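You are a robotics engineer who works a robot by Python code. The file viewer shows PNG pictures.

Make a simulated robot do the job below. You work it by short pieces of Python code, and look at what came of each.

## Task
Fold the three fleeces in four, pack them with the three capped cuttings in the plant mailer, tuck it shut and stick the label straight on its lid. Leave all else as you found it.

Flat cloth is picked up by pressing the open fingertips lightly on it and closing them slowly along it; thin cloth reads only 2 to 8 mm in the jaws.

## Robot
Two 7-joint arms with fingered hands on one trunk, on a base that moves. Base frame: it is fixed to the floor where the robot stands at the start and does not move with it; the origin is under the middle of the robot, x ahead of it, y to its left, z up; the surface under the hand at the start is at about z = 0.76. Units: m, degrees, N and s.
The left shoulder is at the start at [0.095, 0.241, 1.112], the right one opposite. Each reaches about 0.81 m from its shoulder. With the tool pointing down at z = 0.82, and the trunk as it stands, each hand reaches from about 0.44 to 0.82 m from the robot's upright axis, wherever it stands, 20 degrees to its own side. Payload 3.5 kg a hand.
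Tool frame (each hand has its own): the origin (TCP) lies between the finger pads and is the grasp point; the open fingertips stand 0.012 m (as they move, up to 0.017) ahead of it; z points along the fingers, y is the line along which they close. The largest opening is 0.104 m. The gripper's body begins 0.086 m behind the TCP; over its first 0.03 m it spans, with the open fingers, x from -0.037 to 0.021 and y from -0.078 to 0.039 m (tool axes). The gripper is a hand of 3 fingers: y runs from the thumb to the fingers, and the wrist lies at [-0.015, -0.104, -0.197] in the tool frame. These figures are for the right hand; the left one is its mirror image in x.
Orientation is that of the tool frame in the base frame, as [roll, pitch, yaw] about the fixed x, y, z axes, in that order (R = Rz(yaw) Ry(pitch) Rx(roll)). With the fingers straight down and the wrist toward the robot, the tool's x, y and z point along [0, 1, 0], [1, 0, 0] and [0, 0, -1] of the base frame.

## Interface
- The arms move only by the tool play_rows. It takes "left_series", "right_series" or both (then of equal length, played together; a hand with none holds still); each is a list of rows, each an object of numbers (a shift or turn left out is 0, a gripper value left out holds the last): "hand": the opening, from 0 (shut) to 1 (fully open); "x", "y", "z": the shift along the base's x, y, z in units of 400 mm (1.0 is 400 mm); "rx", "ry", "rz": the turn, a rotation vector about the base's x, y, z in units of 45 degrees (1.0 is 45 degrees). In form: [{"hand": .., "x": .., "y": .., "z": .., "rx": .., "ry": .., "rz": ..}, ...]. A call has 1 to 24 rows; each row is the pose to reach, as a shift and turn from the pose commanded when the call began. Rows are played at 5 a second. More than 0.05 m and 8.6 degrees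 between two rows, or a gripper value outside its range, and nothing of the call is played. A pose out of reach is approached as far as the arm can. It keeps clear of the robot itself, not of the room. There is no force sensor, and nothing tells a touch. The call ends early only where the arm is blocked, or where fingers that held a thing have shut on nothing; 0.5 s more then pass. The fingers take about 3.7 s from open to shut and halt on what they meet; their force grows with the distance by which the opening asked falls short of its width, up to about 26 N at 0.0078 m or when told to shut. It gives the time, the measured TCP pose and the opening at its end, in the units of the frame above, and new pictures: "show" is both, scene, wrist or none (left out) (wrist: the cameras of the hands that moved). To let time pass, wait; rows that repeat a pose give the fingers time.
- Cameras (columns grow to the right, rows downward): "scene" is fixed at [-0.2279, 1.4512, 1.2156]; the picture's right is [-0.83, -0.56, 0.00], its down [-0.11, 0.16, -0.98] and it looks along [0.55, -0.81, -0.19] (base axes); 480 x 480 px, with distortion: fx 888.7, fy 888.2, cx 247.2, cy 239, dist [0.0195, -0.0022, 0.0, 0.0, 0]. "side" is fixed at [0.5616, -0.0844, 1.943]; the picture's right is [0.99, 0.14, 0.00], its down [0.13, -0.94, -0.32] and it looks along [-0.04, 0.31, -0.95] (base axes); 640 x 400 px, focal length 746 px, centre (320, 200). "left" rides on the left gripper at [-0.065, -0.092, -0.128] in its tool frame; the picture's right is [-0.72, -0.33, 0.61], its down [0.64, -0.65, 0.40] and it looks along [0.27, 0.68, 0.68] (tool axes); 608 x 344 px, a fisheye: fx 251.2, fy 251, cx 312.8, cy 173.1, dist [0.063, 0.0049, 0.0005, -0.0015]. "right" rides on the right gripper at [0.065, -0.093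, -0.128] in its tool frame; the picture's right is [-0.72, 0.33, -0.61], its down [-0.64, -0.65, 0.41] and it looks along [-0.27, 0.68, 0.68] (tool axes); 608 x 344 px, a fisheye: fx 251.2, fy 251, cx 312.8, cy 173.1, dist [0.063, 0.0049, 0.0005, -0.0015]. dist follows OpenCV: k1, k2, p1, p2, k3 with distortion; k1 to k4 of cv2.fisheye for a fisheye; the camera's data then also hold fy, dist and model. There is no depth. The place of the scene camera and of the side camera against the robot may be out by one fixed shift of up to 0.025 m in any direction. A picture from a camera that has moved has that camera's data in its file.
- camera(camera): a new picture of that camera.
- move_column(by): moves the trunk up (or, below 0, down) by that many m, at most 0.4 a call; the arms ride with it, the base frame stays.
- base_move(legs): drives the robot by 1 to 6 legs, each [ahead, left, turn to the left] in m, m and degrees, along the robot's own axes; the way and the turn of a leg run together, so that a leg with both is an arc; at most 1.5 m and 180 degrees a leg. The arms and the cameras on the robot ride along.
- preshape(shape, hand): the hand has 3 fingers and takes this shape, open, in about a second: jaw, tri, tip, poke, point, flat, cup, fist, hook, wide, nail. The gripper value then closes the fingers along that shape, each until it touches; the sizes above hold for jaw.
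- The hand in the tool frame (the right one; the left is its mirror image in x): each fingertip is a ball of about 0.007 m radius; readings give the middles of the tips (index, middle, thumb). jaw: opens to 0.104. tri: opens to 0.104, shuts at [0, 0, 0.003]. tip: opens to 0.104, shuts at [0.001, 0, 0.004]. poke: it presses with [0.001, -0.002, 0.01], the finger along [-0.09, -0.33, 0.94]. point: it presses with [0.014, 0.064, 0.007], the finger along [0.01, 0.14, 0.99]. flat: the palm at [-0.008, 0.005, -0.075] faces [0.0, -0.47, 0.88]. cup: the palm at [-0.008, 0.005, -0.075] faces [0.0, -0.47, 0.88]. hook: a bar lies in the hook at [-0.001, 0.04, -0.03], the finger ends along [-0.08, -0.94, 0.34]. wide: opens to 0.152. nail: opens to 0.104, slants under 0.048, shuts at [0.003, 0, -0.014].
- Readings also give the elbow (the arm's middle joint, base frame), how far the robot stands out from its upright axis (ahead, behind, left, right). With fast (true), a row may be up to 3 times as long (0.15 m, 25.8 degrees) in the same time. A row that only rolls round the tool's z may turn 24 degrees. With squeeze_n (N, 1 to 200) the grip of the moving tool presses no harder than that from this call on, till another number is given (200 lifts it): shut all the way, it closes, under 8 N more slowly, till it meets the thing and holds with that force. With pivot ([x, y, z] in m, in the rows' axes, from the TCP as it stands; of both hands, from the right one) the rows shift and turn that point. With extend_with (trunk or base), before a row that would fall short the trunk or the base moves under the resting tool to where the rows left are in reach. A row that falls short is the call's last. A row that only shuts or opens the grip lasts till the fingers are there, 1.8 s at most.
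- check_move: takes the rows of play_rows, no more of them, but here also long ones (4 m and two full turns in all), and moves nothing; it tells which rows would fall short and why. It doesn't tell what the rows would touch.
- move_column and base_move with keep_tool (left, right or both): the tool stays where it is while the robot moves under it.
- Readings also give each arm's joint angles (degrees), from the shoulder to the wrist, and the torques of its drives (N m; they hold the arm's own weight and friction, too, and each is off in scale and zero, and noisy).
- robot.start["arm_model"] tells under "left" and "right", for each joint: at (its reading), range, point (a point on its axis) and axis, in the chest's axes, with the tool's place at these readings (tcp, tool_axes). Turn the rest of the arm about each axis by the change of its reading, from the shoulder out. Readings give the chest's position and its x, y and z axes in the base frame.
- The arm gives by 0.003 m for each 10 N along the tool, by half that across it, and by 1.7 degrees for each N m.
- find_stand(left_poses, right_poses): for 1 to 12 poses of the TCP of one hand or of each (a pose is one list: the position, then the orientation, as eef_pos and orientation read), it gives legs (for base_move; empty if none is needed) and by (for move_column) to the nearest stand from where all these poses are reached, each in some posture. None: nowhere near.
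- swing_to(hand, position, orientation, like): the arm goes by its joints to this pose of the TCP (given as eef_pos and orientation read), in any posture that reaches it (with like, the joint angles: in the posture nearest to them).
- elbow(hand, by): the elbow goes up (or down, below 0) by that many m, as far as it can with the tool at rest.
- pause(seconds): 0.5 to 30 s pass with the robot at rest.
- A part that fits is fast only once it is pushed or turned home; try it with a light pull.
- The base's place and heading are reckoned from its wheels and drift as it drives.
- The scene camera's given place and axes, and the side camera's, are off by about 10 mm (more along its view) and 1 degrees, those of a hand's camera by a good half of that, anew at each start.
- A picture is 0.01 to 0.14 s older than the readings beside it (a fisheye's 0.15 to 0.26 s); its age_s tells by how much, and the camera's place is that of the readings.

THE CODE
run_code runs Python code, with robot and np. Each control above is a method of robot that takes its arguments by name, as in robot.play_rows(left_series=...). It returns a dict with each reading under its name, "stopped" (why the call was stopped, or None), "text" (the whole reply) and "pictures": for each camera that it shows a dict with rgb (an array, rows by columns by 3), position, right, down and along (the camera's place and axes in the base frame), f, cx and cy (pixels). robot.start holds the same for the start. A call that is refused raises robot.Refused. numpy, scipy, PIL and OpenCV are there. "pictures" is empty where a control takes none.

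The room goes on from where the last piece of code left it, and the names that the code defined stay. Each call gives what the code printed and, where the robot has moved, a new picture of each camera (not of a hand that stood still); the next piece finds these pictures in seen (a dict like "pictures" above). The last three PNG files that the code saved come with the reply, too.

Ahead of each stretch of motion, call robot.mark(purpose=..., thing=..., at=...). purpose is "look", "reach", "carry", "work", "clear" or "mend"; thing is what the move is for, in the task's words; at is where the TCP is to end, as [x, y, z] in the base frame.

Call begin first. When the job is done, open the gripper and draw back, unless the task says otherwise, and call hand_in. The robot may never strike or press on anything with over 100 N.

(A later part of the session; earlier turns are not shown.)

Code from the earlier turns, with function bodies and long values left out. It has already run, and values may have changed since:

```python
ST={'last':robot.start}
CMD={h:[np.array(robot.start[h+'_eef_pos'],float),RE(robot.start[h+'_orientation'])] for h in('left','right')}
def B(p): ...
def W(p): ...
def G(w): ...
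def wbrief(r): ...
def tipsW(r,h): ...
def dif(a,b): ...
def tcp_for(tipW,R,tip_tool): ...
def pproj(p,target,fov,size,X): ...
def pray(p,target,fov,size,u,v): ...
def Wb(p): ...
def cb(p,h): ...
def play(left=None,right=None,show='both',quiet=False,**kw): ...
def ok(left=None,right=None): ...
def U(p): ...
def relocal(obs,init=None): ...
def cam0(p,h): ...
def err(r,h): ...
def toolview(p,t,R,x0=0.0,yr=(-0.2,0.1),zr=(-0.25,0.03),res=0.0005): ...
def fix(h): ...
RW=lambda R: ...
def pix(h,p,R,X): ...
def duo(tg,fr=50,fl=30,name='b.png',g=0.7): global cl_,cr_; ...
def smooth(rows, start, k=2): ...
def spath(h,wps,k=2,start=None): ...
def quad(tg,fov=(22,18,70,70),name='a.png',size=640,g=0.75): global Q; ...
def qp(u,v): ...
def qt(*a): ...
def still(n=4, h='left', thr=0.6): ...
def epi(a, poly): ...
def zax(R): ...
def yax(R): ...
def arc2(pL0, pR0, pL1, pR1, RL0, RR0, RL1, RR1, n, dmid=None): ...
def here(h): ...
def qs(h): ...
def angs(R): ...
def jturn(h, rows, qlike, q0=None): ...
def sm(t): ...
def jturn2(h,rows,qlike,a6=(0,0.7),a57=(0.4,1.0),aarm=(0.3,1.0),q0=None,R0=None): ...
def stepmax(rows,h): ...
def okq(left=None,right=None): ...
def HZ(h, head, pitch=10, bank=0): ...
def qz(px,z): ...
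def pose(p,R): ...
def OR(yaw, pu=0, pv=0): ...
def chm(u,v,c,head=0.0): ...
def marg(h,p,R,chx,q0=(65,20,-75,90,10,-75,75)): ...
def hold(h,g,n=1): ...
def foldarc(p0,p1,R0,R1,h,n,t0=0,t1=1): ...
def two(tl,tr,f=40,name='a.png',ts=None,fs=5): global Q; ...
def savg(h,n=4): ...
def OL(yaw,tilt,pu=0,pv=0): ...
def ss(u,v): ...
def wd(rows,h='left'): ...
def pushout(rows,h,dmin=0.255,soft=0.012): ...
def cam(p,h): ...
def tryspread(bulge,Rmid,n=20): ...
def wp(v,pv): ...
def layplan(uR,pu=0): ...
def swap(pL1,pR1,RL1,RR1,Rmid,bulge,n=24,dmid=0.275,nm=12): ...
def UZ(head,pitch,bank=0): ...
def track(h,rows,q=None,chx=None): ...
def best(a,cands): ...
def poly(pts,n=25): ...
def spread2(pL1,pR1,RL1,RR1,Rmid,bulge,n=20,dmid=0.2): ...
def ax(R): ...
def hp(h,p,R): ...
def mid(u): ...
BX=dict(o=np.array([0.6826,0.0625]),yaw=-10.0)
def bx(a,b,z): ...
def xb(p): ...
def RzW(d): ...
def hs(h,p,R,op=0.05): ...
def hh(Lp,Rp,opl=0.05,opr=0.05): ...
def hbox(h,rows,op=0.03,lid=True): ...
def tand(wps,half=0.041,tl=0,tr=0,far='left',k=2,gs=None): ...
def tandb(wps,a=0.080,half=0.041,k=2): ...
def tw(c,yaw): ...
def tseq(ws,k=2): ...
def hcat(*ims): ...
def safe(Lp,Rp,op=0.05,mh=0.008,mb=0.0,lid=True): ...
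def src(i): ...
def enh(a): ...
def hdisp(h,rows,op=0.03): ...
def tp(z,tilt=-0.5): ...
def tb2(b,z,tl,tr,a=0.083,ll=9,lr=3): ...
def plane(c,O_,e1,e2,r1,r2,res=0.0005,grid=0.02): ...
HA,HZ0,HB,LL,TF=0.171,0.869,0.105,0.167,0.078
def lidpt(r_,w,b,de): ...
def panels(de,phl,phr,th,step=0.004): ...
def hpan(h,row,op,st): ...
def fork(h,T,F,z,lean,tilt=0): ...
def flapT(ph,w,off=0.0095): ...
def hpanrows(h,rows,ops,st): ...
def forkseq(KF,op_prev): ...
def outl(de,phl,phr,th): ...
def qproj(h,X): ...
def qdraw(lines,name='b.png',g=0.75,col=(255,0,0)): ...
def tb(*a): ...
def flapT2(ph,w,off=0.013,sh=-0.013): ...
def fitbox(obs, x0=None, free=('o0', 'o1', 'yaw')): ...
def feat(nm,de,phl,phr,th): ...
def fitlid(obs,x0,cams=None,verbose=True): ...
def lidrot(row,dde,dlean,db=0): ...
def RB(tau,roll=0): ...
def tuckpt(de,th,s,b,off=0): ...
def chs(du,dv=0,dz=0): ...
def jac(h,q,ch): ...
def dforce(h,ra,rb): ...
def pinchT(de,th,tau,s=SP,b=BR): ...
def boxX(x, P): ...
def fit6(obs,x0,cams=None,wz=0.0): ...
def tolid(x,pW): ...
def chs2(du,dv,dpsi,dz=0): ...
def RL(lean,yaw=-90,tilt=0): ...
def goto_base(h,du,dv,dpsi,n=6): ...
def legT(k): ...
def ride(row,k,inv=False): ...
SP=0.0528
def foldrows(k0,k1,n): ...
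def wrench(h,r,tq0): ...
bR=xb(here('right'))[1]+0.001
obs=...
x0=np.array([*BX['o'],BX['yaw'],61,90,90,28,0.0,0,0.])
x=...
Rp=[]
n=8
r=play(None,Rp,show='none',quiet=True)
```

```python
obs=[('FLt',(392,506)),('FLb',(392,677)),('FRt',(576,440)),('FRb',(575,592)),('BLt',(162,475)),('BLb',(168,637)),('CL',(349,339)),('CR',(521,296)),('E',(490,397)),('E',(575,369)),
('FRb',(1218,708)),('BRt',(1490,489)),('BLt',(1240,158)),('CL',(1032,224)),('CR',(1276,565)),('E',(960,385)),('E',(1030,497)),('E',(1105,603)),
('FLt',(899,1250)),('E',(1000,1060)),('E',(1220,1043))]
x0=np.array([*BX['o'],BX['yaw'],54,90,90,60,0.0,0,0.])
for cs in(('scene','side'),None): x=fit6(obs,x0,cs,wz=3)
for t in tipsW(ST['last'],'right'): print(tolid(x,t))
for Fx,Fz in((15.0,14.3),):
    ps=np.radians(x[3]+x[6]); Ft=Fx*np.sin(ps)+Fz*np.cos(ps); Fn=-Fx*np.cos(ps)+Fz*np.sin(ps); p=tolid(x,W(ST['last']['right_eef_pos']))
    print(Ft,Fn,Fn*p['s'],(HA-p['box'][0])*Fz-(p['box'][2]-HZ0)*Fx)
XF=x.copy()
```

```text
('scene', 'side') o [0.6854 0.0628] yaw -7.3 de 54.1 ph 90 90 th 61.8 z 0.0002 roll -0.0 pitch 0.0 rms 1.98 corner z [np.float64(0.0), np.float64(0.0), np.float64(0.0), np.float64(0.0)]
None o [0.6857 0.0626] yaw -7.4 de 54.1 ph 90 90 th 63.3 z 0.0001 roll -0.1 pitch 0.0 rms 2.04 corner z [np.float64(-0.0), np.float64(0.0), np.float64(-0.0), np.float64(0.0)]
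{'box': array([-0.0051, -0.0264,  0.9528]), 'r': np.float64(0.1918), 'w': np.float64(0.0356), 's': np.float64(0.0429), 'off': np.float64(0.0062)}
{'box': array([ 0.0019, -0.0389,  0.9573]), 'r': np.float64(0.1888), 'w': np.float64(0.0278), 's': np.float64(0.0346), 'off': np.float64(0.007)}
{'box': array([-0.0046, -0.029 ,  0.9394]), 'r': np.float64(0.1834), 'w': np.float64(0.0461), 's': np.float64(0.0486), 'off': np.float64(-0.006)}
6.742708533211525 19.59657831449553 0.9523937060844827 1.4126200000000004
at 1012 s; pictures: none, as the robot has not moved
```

```python
BX['o']=np.array([0.6835,0.0630]); BX['yaw']=-7.4
def pushT(de,th,s,tau,op,roll=10,b=-0.033,off=0.0075,da=0,dz=0):
    R_=RB(tau,roll); p=tuckpt(de,th,s,b,off)+np.array([da,0,dz])
    return dict(p=tcp_for(bx(*p),R_,np.array([-0.0025,0.007+op/2,0.004])),R=R_)
Rp=spath('right',[dict(**pushT(52,50,0.039,86,0.014,18),n=3,g0=G(0.008),g1=G(0.018)),dict(**pushT(50.5,33,0.043,74,0.03,14),n=3,g0=G(0.018),g1=G(0.033)),dict(**pushT(50,26,0.060,62,0.045),n=3,g0=G(0.033),g1=G(0.045))],1)
Rp=[(p,R_,max(g,G(0.0125))) for p,R_,g in Rp]
print(okq(None,Rp),stepmax(Rp,'right'),hbox('right',Rp,0.04,False),[np.round(v,2) for v in track('right',Rp)[-1]])
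for th in(25,40,52): print(th,hpan('right',Rp[-1],0.045,(50,90,90,th))['tuck'])
assert okq(None,Rp)[0]
robot.mark(purpose='work',thing='tuck flap of the plant mailer',at=list(Rp[-1][0]))
r=play(None,Rp,show='none',quiet=True); print(r.get('bad')); wbrief(r); print(qs('right'))
quad(bx(0.07,0,0.91),fov=(19,22,110,90),name='a.png',size=800)
```

```text
(True, '') (4.2, np.float64(0.007)) [0.026 0.034 0.043 0.05  0.056 0.063 0.067 0.073 0.079] [array([ 53.15,  -1.02, -92.4 , 109.29, -53.12, -81.8 ,  82.72]), np.float64(0.0), array([ 0.38, -0.26,  0.93]), array([0.43, 0.02, 0.97])]
25 (-0.003, 1)
40 (0.012, 1)
52 (0.008, 2)
None
  left W [0.871  0.0403 0.8521] err [-0.0004  0.      0.0001] w 0.0399 tips [[-0.0062, 0.0266, 0.0038], [0.0106, 0.0275, 0.0038], [-0.0007, -0.028, 0.0037]] tq [16.67, -0.24, 4.4, -1.56, 0.48, -0.11, 0.04] elb [0.65 0.28 1.15]
  right W [0.6483 0.0362 0.9743] err [-0.0004  0.0001  0.0002] w 0.0432 tips [[0.0061, 0.0287, 0.0046], [-0.011, 0.0297, 0.004], [0.0001, -0.0302, 0.003]] tq [8.11, -5.11, 4.27, 3.75, -0.78, 0.14, 0.05] elb [ 0.37 -0.26  0.92]
[ 51.5  -1.  -91.1 109.8 -53.8 -80.7  81.2]
at 1014 s; pictures: scene, right, left, side, a.png
```

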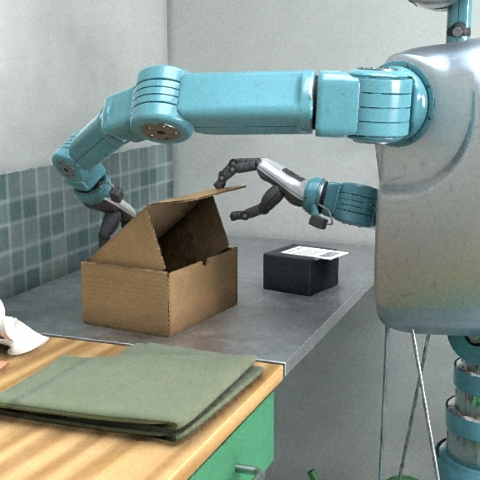

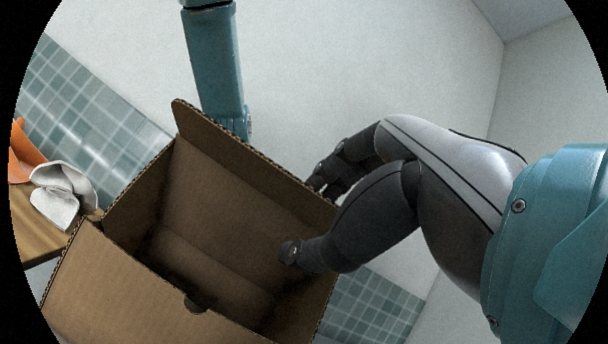

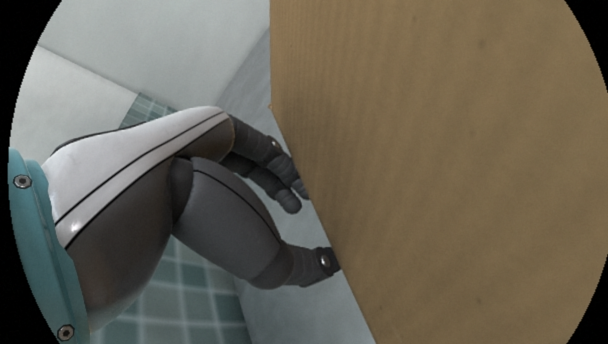

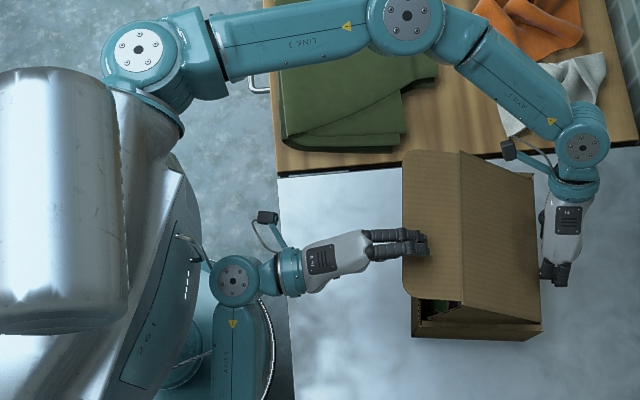

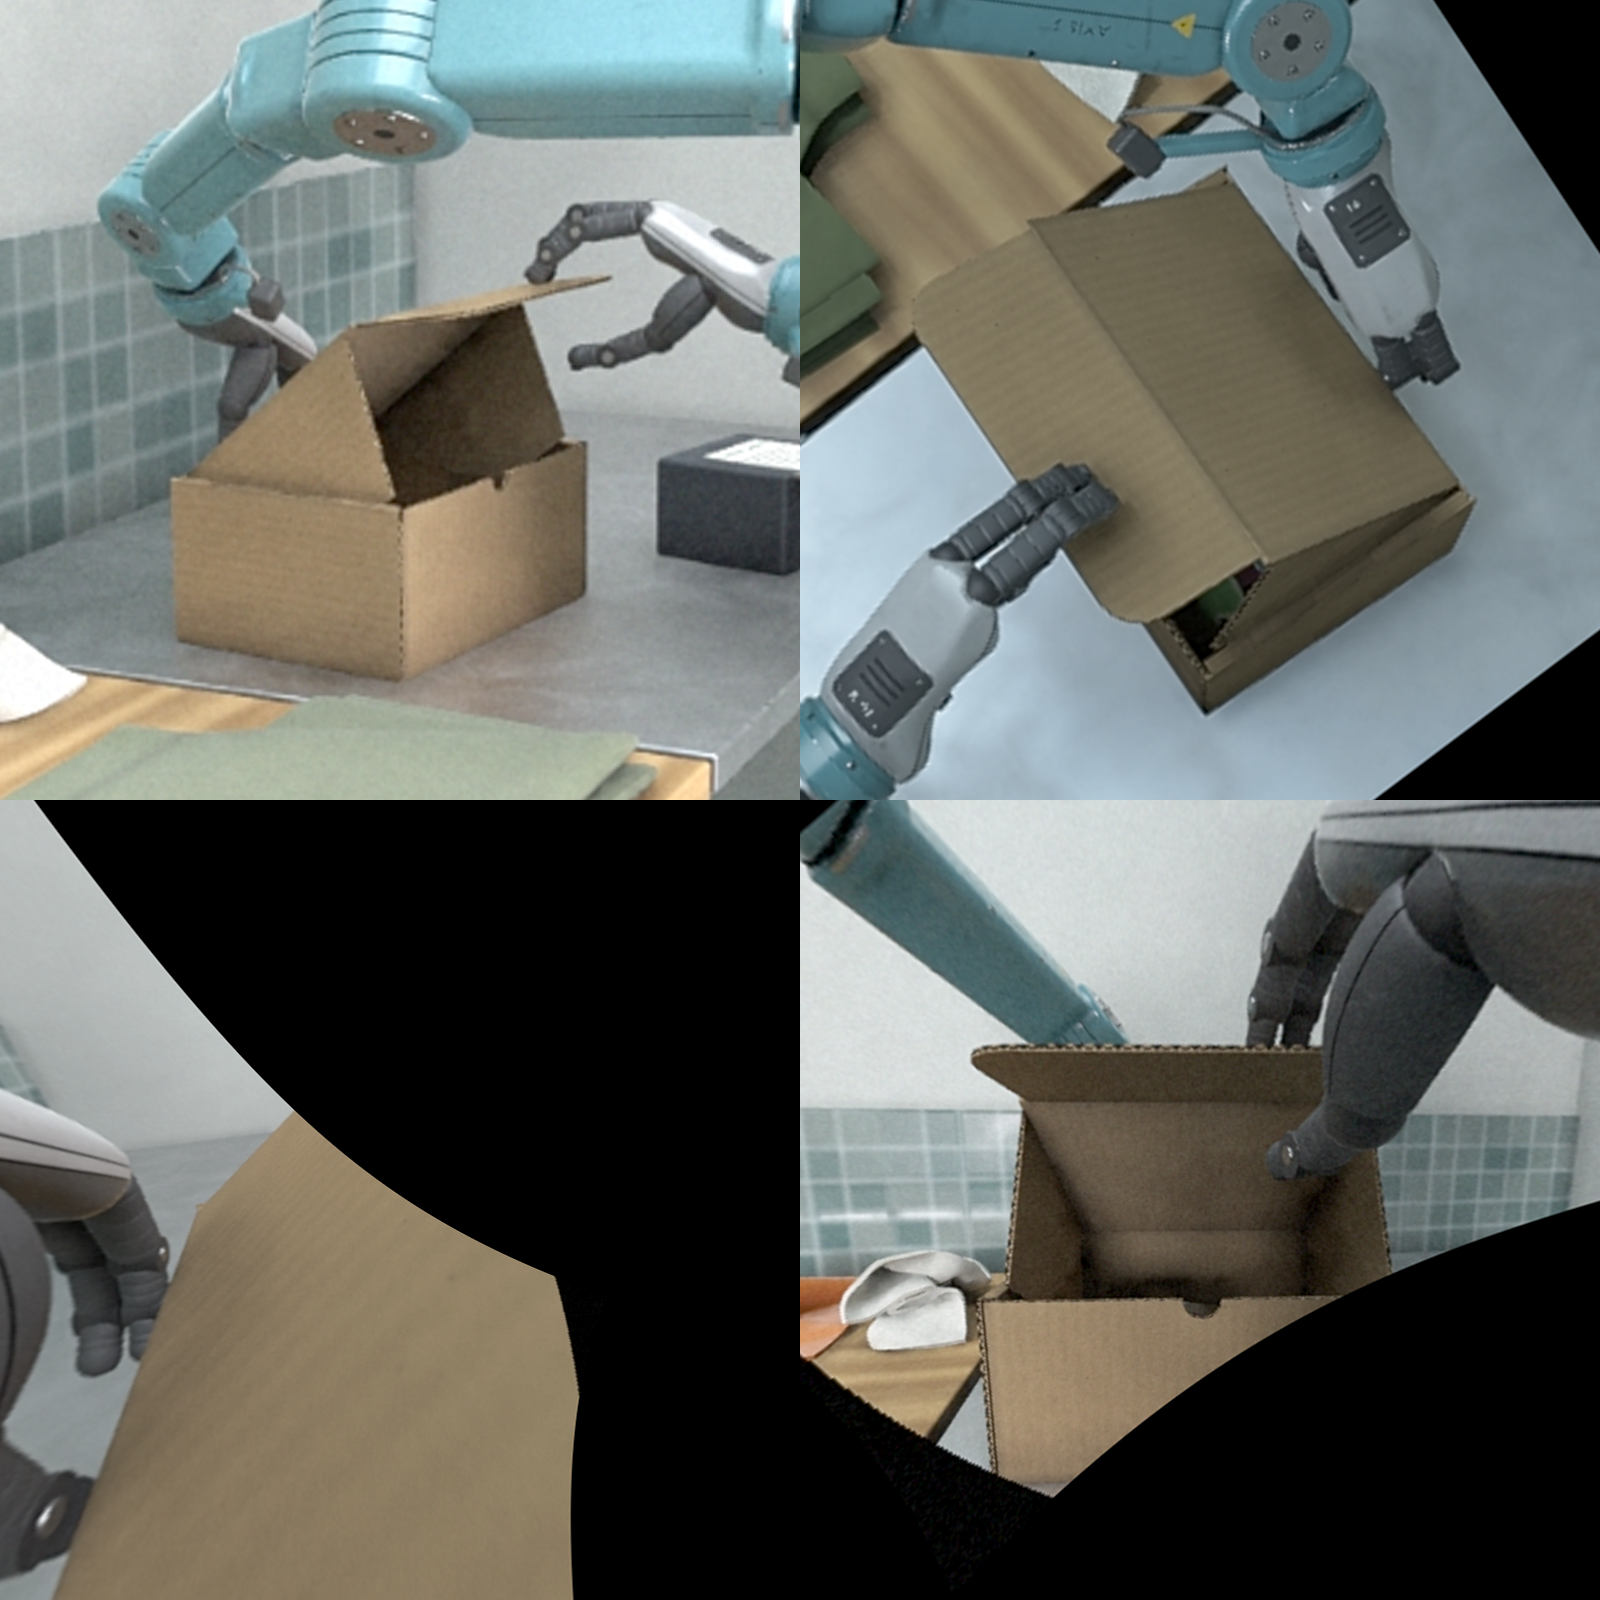

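```python
obs=[('FLt',(402,508)),('FLb',(403,679)),('FRt',(586,442)),('FRb',(585,594)),('BLt',(171,478)),('BLb',(178,640)),('CL',(349,326)),('E',(490,305)),('E',(590,282)),
('FRb',(1206,716)),('BRt',(1477,500)),('BLt',(1226,168)),('CL',(1028,220)),('CR',(1270,563)),('E',(935,365)),('E',(1000,465)),('E',(1095,600)),
('FLt',(977,1300)),('E',(1020,1046)),('E',(1220,1046)),('BRt',(196,1205))]
x0=np.array([*BX['o'],BX['yaw'],50,90,90,30,0.0,0,0.])
for cs in(('scene','side'),None): x=fit6(obs,x0,cs,wz=3)
for t in tipsW(ST['last'],'right'): print(tolid(x,t))
for t in tipsW(ST['last'],'left'): print(tolid(x,t)['box'])
```

```text
('scene', 'side') o [0.6774 0.0637] yaw -7.5 de 50.1 ph 90 90 th 29.9 z 0.0001 roll -0.0 pitch 0.0 rms 1.85 corner z [np.float64(0.0), np.float64(0.0), np.float64(0.0), np.float64(0.0)]
None o [0.6775 0.0638] yaw -7.3 de 50.1 ph 90 90 th 30.1 z 0.0000 roll -0.0 pitch 0.1 rms 2.16 corner z [np.float64(0.0), np.float64(0.0), np.float64(-0.0), np.float64(-0.0)]
{'box': array([-0.0091, -0.0243,  0.9979]), 'r': np.float64(0.2208), 'w': np.float64(0.0165), 's': np.float64(0.0548), 'off': np.float64(0.0128)}
{'box': array([-0.0065, -0.0413,  0.9976]), 'r': np.float64(0.2187), 'w': np.float64(0.015), 's': np.float64(0.0522), 'off': np.float64(0.0129)}
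{'box': array([-0.0374, -0.0304,  0.9462]), 'r': np.float64(0.2095), 'w': np.float64(0.0743), 's': np.float64(0.074), 'off': np.float64(-0.0429)}
[ 0.1889 -0.0253  0.8479]
[ 0.2056 -0.0263  0.8496]
[0.1946 0.0292 0.8485]
at 1014 s; pictures: none, as the robot has not moved
```

```python
BX['o']=np.array([0.686,0.063]); BX['yaw']=-7.4
KP=[(50.3,30,0.0555,62,-0.0075,0),(53,45,0.054,62,-0.001,-0.0035),(55.5,63,0.052,61,0.007,-0.006),(56,85,0.0495,60,0.008,-0.0055),(56,107,0.047,59,0.010,-0.0045)]
def prow(k,op=0.045,roll=8):
    w=pushT(k[0],k[1],k[2],k[3],op,roll,b=-0.033,da=k[4],dz=k[5]); return (B(w['p']),w['R'],None)
KPa=np.array(KP); ths=np.r_[30,np.linspace(35,107,14)]
Rp=[prow([np.interp(t,KPa[:,1],KPa[:,j]) for j in range(6)]) for t in ths]
print(okq(None,Rp),stepmax(Rp,'right'),hbox('right',Rp,0.045,False),hdisp('right',Rp).min(),[np.round(v,2) for v in track('right',Rp)[-1]])
print(hh([CMD['left']]*len(Rp),Rp,0.04,0.045).min())
Rq=[prow((de,107,0.047,59,0.010,-0.0045)) for de in(60,64,68,72)]; print(hbox('right',Rq,0.045,False))
```

```text
(False, "right hand would fall short: row 1 (row 1: the arm would meet the robot's body; short by 0.003 m and 1.0 degrees; another posture of the arm reaches the last pose; with e") (2.0, np.float64(0.01)) [0.076 0.069 0.061 0.054 0.047 0.041 0.034 0.03  0.026 0.023 0.019 0.015
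 0.01  0.006 0.001] 0.149 [array([ 49.41,  -2.27, -93.17,  92.69, -56.55, -74.96,  93.91]), np.float64(0.0), array([ 0.37, -0.25,  0.92]), array([0.46, 0.02, 0.9 ])]
0.119
[0.005 0.007 0.007 0.001]
at 1014 s; pictures: scene, side
```

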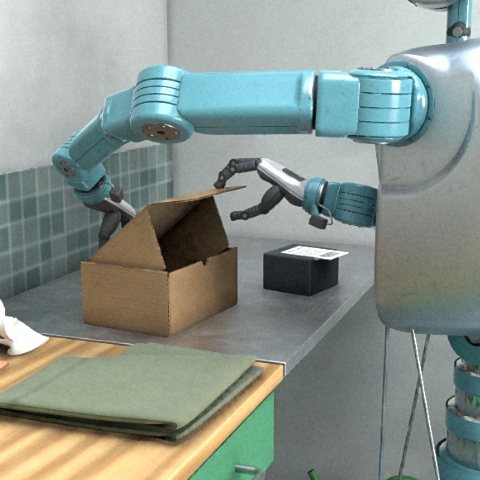

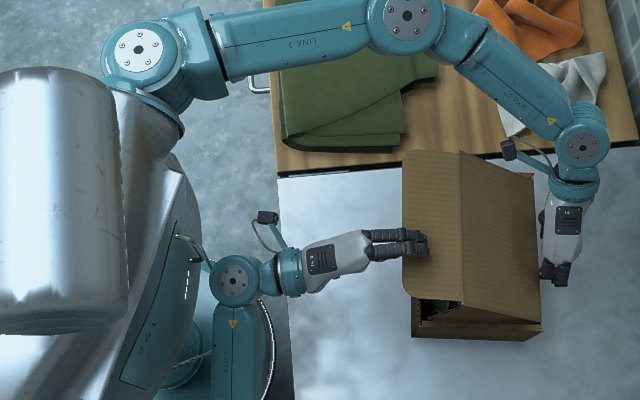

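```python
KP=[(50.3,30,0.0555,62,-0.0065,0),(53,45,0.054,61,-0.001,-0.0035),(55.5,63,0.052,59,0.007,-0.006),(56,85,0.0495,57,0.008,-0.0055),(56,107,0.047,55,0.010,-0.0045)]
KPa=np.array(KP)
def prs(ths,rolls): return [prow([np.interp(t,KPa[:,1],KPa[:,j]) for j in range(6)],roll=ro) for t,ro in zip(ths,rolls)]
ths=np.r_[31,np.linspace(36,86,10)]
Rp=prs(ths,np.linspace(11.5,12,11))
print(okq(None,Rp),stepmax(Rp,'right'),hbox('right',Rp,0.045,False))
assert okq(None,Rp)[0]
robot.mark(purpose='work',thing='tuck flap of the plant mailer',at=list(Rp[-1][0]))
r=play(None,Rp,show='none',quiet=True,squeeze_n=200); print(r.get('bad')); wbrief(r); print(qs('right'))
print(wrench('right',r,[9.0,-4.8,5.0,3.6,-0.76,0.1,0.05]),wrench('left',r,[15.8,-0.6,4.3,-1.6,0.45,-0.2,0.05]))
quad(bx(0.07,0,0.91),fov=(19,22,110,90),name='a.png',size=800)
qdraw(outl(56,90,90,86),'b.png')
```

```text
(True, '') (1.5, np.float64(0.01)) [0.074 0.068 0.061 0.054 0.048 0.041 0.036 0.032 0.028 0.025 0.021]
None
  left W [0.8719 0.0405 0.8525] err [0.0004 0.0004 0.0005] w 0.0398 tips [[-0.0055, 0.0262, 0.0041], [0.0106, 0.0275, 0.0038], [-0.0007, -0.028, 0.0037]] tq [15.62, -1.41, 4.23, -0.63, 0.67, 0.48, 0.09] elb [0.65 0.28 1.15]
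  right W [0.6644 0.0341 0.9016] err [-0.0022 -0.0002  0.0013] w 0.045 tips [[0.0061, 0.0287, 0.0046], [-0.0108, 0.0288, 0.003], [-0.0006, -0.0313, 0.0026]] tq [7.37, -4.17, 4.57, 2.45, -0.08, -0.23, 0.02] elb [ 0.36 -0.26  0.91]
[ 48.5   0.9 -92.6 100.1 -54.7 -73.9  92.1]
(array([-0.57, -0.84, -3.09]), array([-1.63,  0.63, -0.43, -1.15,  0.68, -0.33, -0.03])) (array([-3.1 , -0.33,  0.93]), array([-0.18, -0.81, -0.07,  0.97,  0.22,  0.68,  0.04]))
at 1017 s; pictures: scene, right, side, a.png, b.png
```

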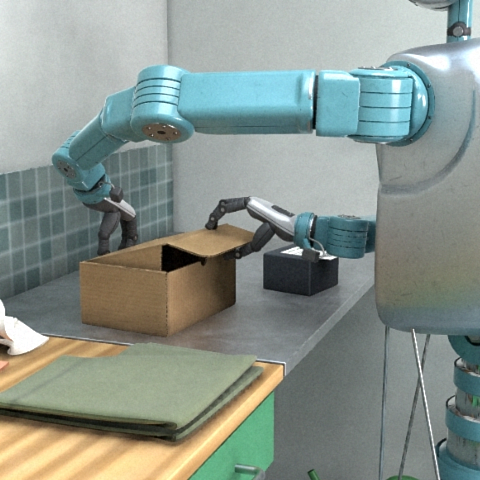

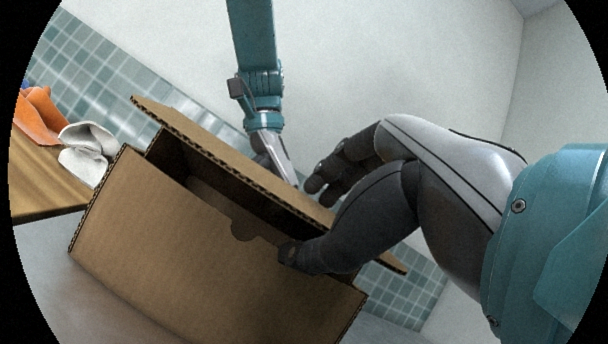

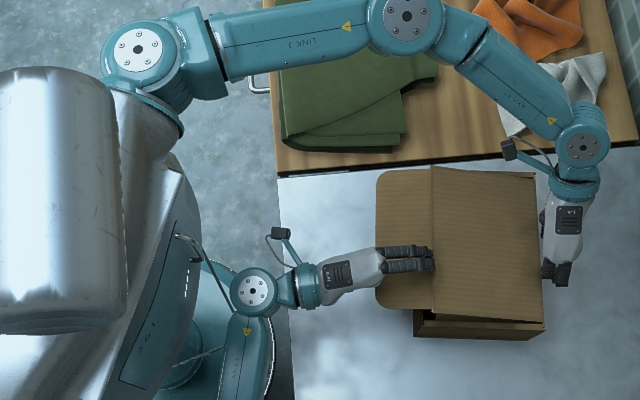

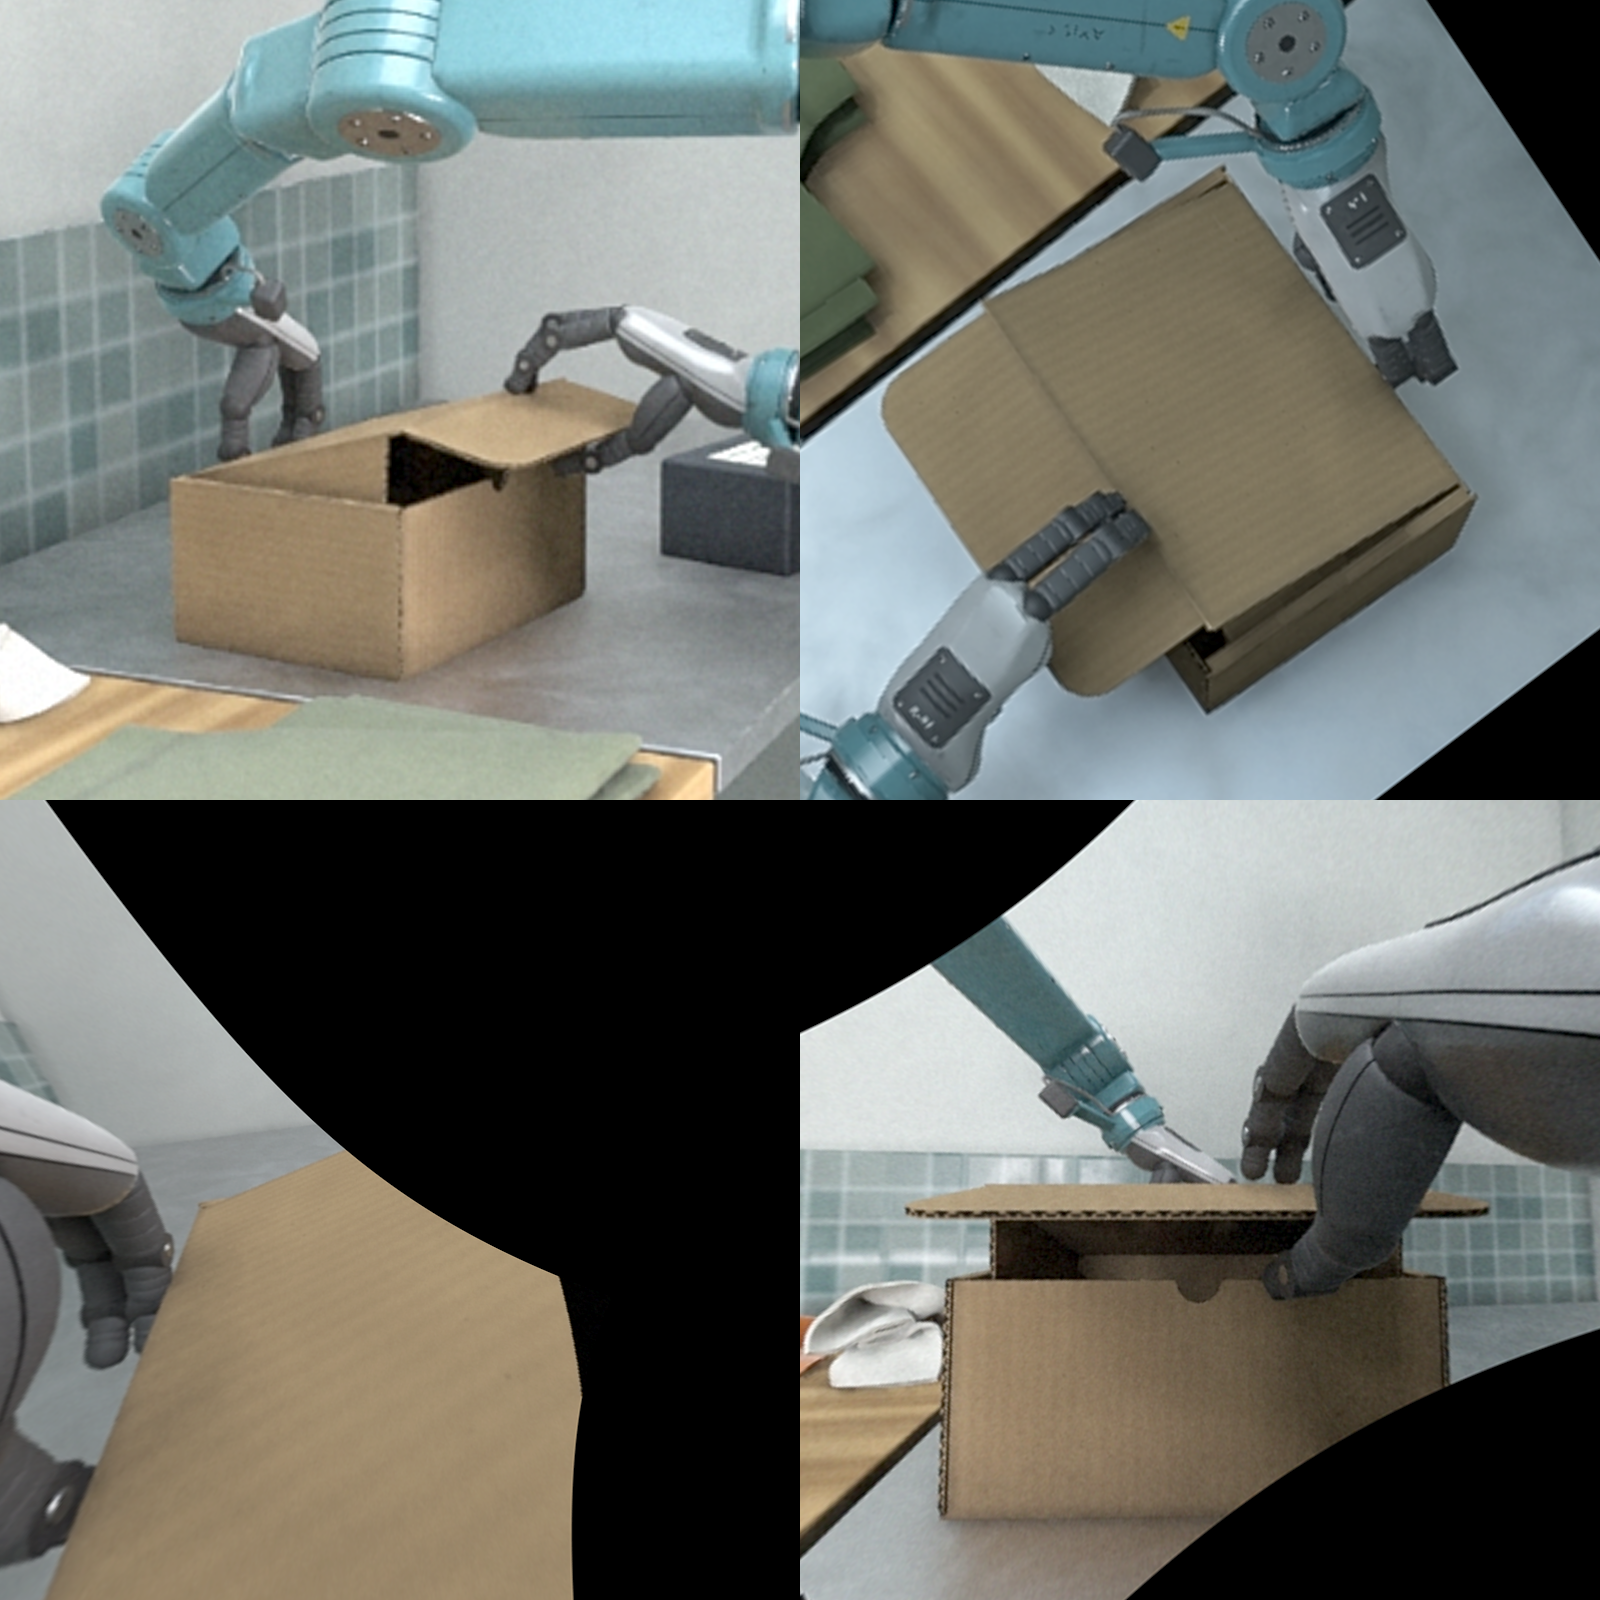

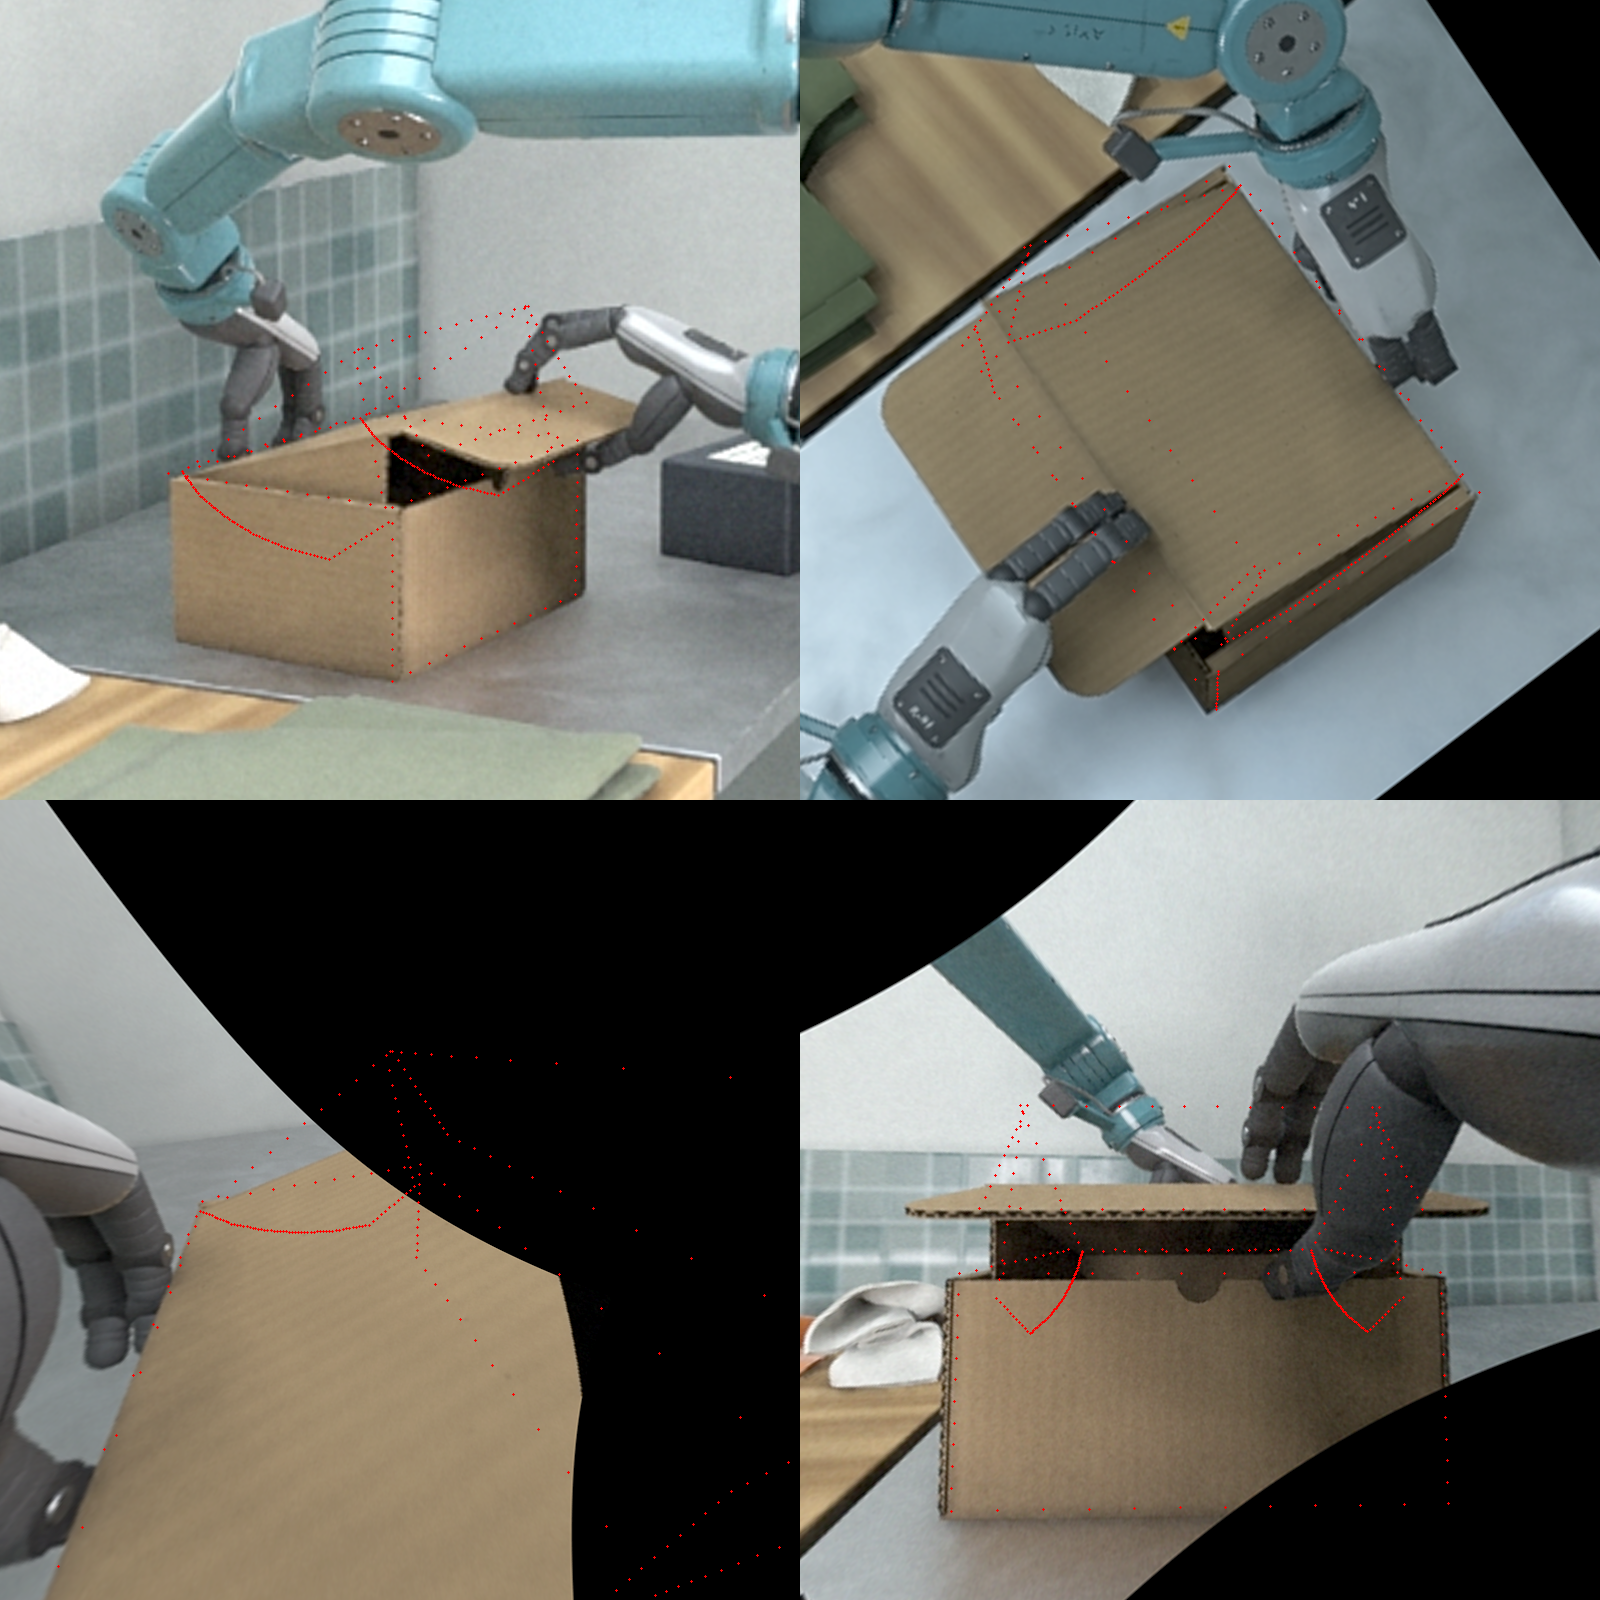

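```python
obs=[('FLt',(401,508)),('FLb',(402,679)),('FRb',(585,594)),('BLt',(171,478)),('BLb',(177,640)),('CL',(392,432)),('CR',(565,378)),('E',(530,465)),('E',(610,437)),
('FRb',(1208,715)),('BRt',(1478,497)),('BLt',(1225,165)),('CL',(983,298)),('CR',(1214,630)),('E',(900,448)),('E',(965,548)),('E',(1060,682)),
('FLt',(946,1279)),('FRt',(1447,1276)),('FLb',(940,1517)),('E',(1020,1212)),('E',(1220,1213))]
x0=np.array([*BX['o'],BX['yaw'],75,90,90,30,0.0,0,0.])
for cs in(('scene','side'),('right',),None): x=fit6(obs,x0,cs,wz=3)
for t in tipsW(ST['last'],'right'): print(tolid(x,t))
BX['o']=np.array([0.681,0.063]); BX['yaw']=-7.3
ROLL=24; bR=-0.036
w=pinchT(64,30,86,0.064,bR)
w1=pushT(66,30,0.022,66,0.045,16,off=0.011)
Rp=spath('right',[dict(**w1,n=4),dict(**w,n=5,g0=G(0.045),g1=G(0.036))],1)
print(okq(None,Rp),stepmax(Rp,'right'),hbox('right',Rp,0.045,False),hdisp('right',Rp).min(),[np.round(v,2) for v in track('right',Rp)[-1]])
for de in(58,61,64,67,70): print(de,hpan('right',Rp[-1],0.036,(de,90,90,30))['tuck'])
print([hpan('right',x_,0.045,(max(64,75-3.2*(i+1)),90,90,30))['tuck'] for i,x_ in enumerate(Rp)])
```

```text
('scene', 'side') o [0.6801 0.0639] yaw -7.5 de 74.6 ph 90 90 th 28.0 z 0.0002 roll -0.1 pitch 0.0 rms 2.0 corner z [np.float64(0.0), np.float64(0.0), np.float64(-0.0), np.float64(0.0)]
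('right',) o [0.6794 0.067 ] yaw -9.0 de 74.4 ph 90 90 th 27.5 z -0.0002 roll -0.0 pitch -0.0 rms 0.57 corner z [np.float64(-0.0), np.float64(-0.0), np.float64(-0.0), np.float64(-0.0)]
None o [0.6799 0.0646] yaw -7.5 de 74.5 ph 90 90 th 27.7 z 0.0001 roll -0.0 pitch 0.0 rms 1.88 corner z [np.float64(0.0), np.float64(0.0), np.float64(-0.0), np.float64(0.0)]
{'box': array([ 0.0069, -0.0254,  0.9239]), 'r': np.float64(0.1728), 'w': np.float64(-0.009), 's': np.float64(0.001), 'off': np.float64(0.0106)}
{'box': array([ 0.0085, -0.0423,  0.9228]), 'r': np.float64(0.1709), 'w': np.float64(-0.0084), 's': np.float64(-0.0004), 'off': np.float64(0.0093)}
{'box': array([-0.0262, -0.0323,  0.8738]), 'r': np.float64(0.1913), 'w': np.float64(0.0482), 's': np.float64(0.0439), 'off': np.float64(-0.0314)}
(True, '') (4.3, np.float64(0.006)) [0.018 0.021 0.025 0.028 0.032 0.037 0.041 0.045 0.05 ] 0.095 [array([  53.73,    6.76, -104.81,   93.97,  -88.67,  -74.34,  118.27]), np.float64(0.0), array([ 0.36, -0.3 ,  0.93]), array([ 0.44, -0.04,  0.85])]
58 (-0.007, 1)
61 (0.004, 1)
64 (0.015, 1)
67 (0.004, 2)
70 (-0.006, 2)
[(-0.002, 1), (-0.004, 1), (-0.007, 1), (-0.006, 1), (-0.0, 1), (0.005, 1), (0.01, 1), (0.014, 1), (0.019, 1)]
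at 1017 s; pictures: scene, side
```

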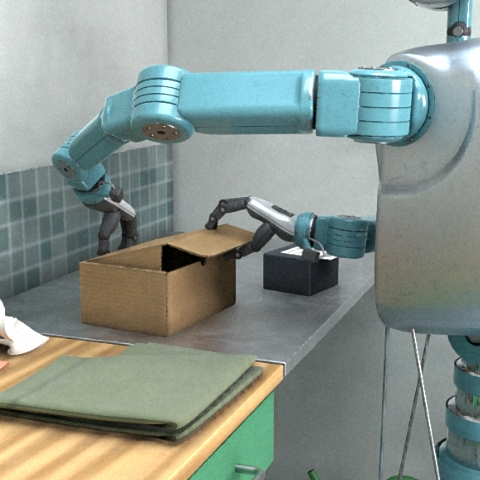

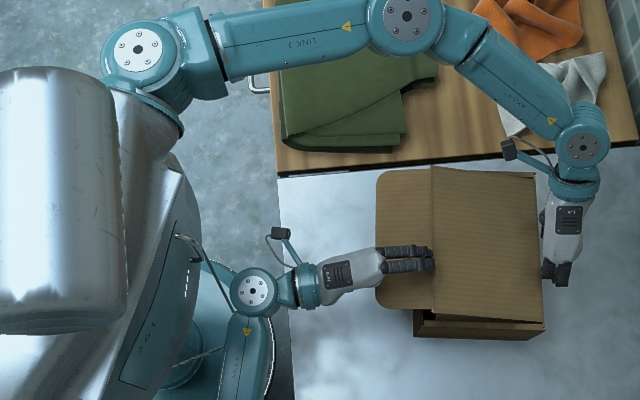

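```python
w=pinchT(63,28,86,0.064,bR); w1=pushT(64,28,0.02,66,0.045,16,off=0.012)
Rp=spath('right',[dict(**w1,n=4),dict(**w,n=5,g0=G(0.045),g1=G(0.034))],1)
assert okq(None,Rp)[0]
robot.mark(purpose='mend',thing='tuck flap of the plant mailer',at=list(Rp[-1][0]))
r=play(None,Rp,show='none',quiet=True); print(r.get('bad')); wbrief(r); print(qs('right'))
quad(bx(0.05,0,0.91),fov=(19,22,110,90),name='a.png',size=800)
qdraw(outl(63,90,90,28),'b.png')
```

```text
None
  left W [0.8713 0.0402 0.8521] err [-0.0001  0.      0.0001] w 0.0402 tips [[-0.0061, 0.0268, 0.0044], [0.0106, 0.0275, 0.0038], [-0.0007, -0.028, 0.0037]] tq [16.48, -0.61, 4.33, -1.67, 0.47, -0.04, 0.05] elb [0.65 0.28 1.15]
  right W [0.632  0.0318 0.9434] err [-0.0001  0.0001 -0.0005] w 0.0324 tips [[0.0063, 0.021, 0.0036], [-0.0108, 0.0237, 0.0046], [-0.0007, -0.0197, 0.0021]] tq [8.29, -4.69, 4.45, 3.74, -0.31, -0.38, -0.06] elb [ 0.36 -0.3   0.92]
[  53.2    7.2 -103.3   94.9  -89.1  -72.8  117.6]
at 1020 s; pictures: scene, right, side, a.png, b.png
```

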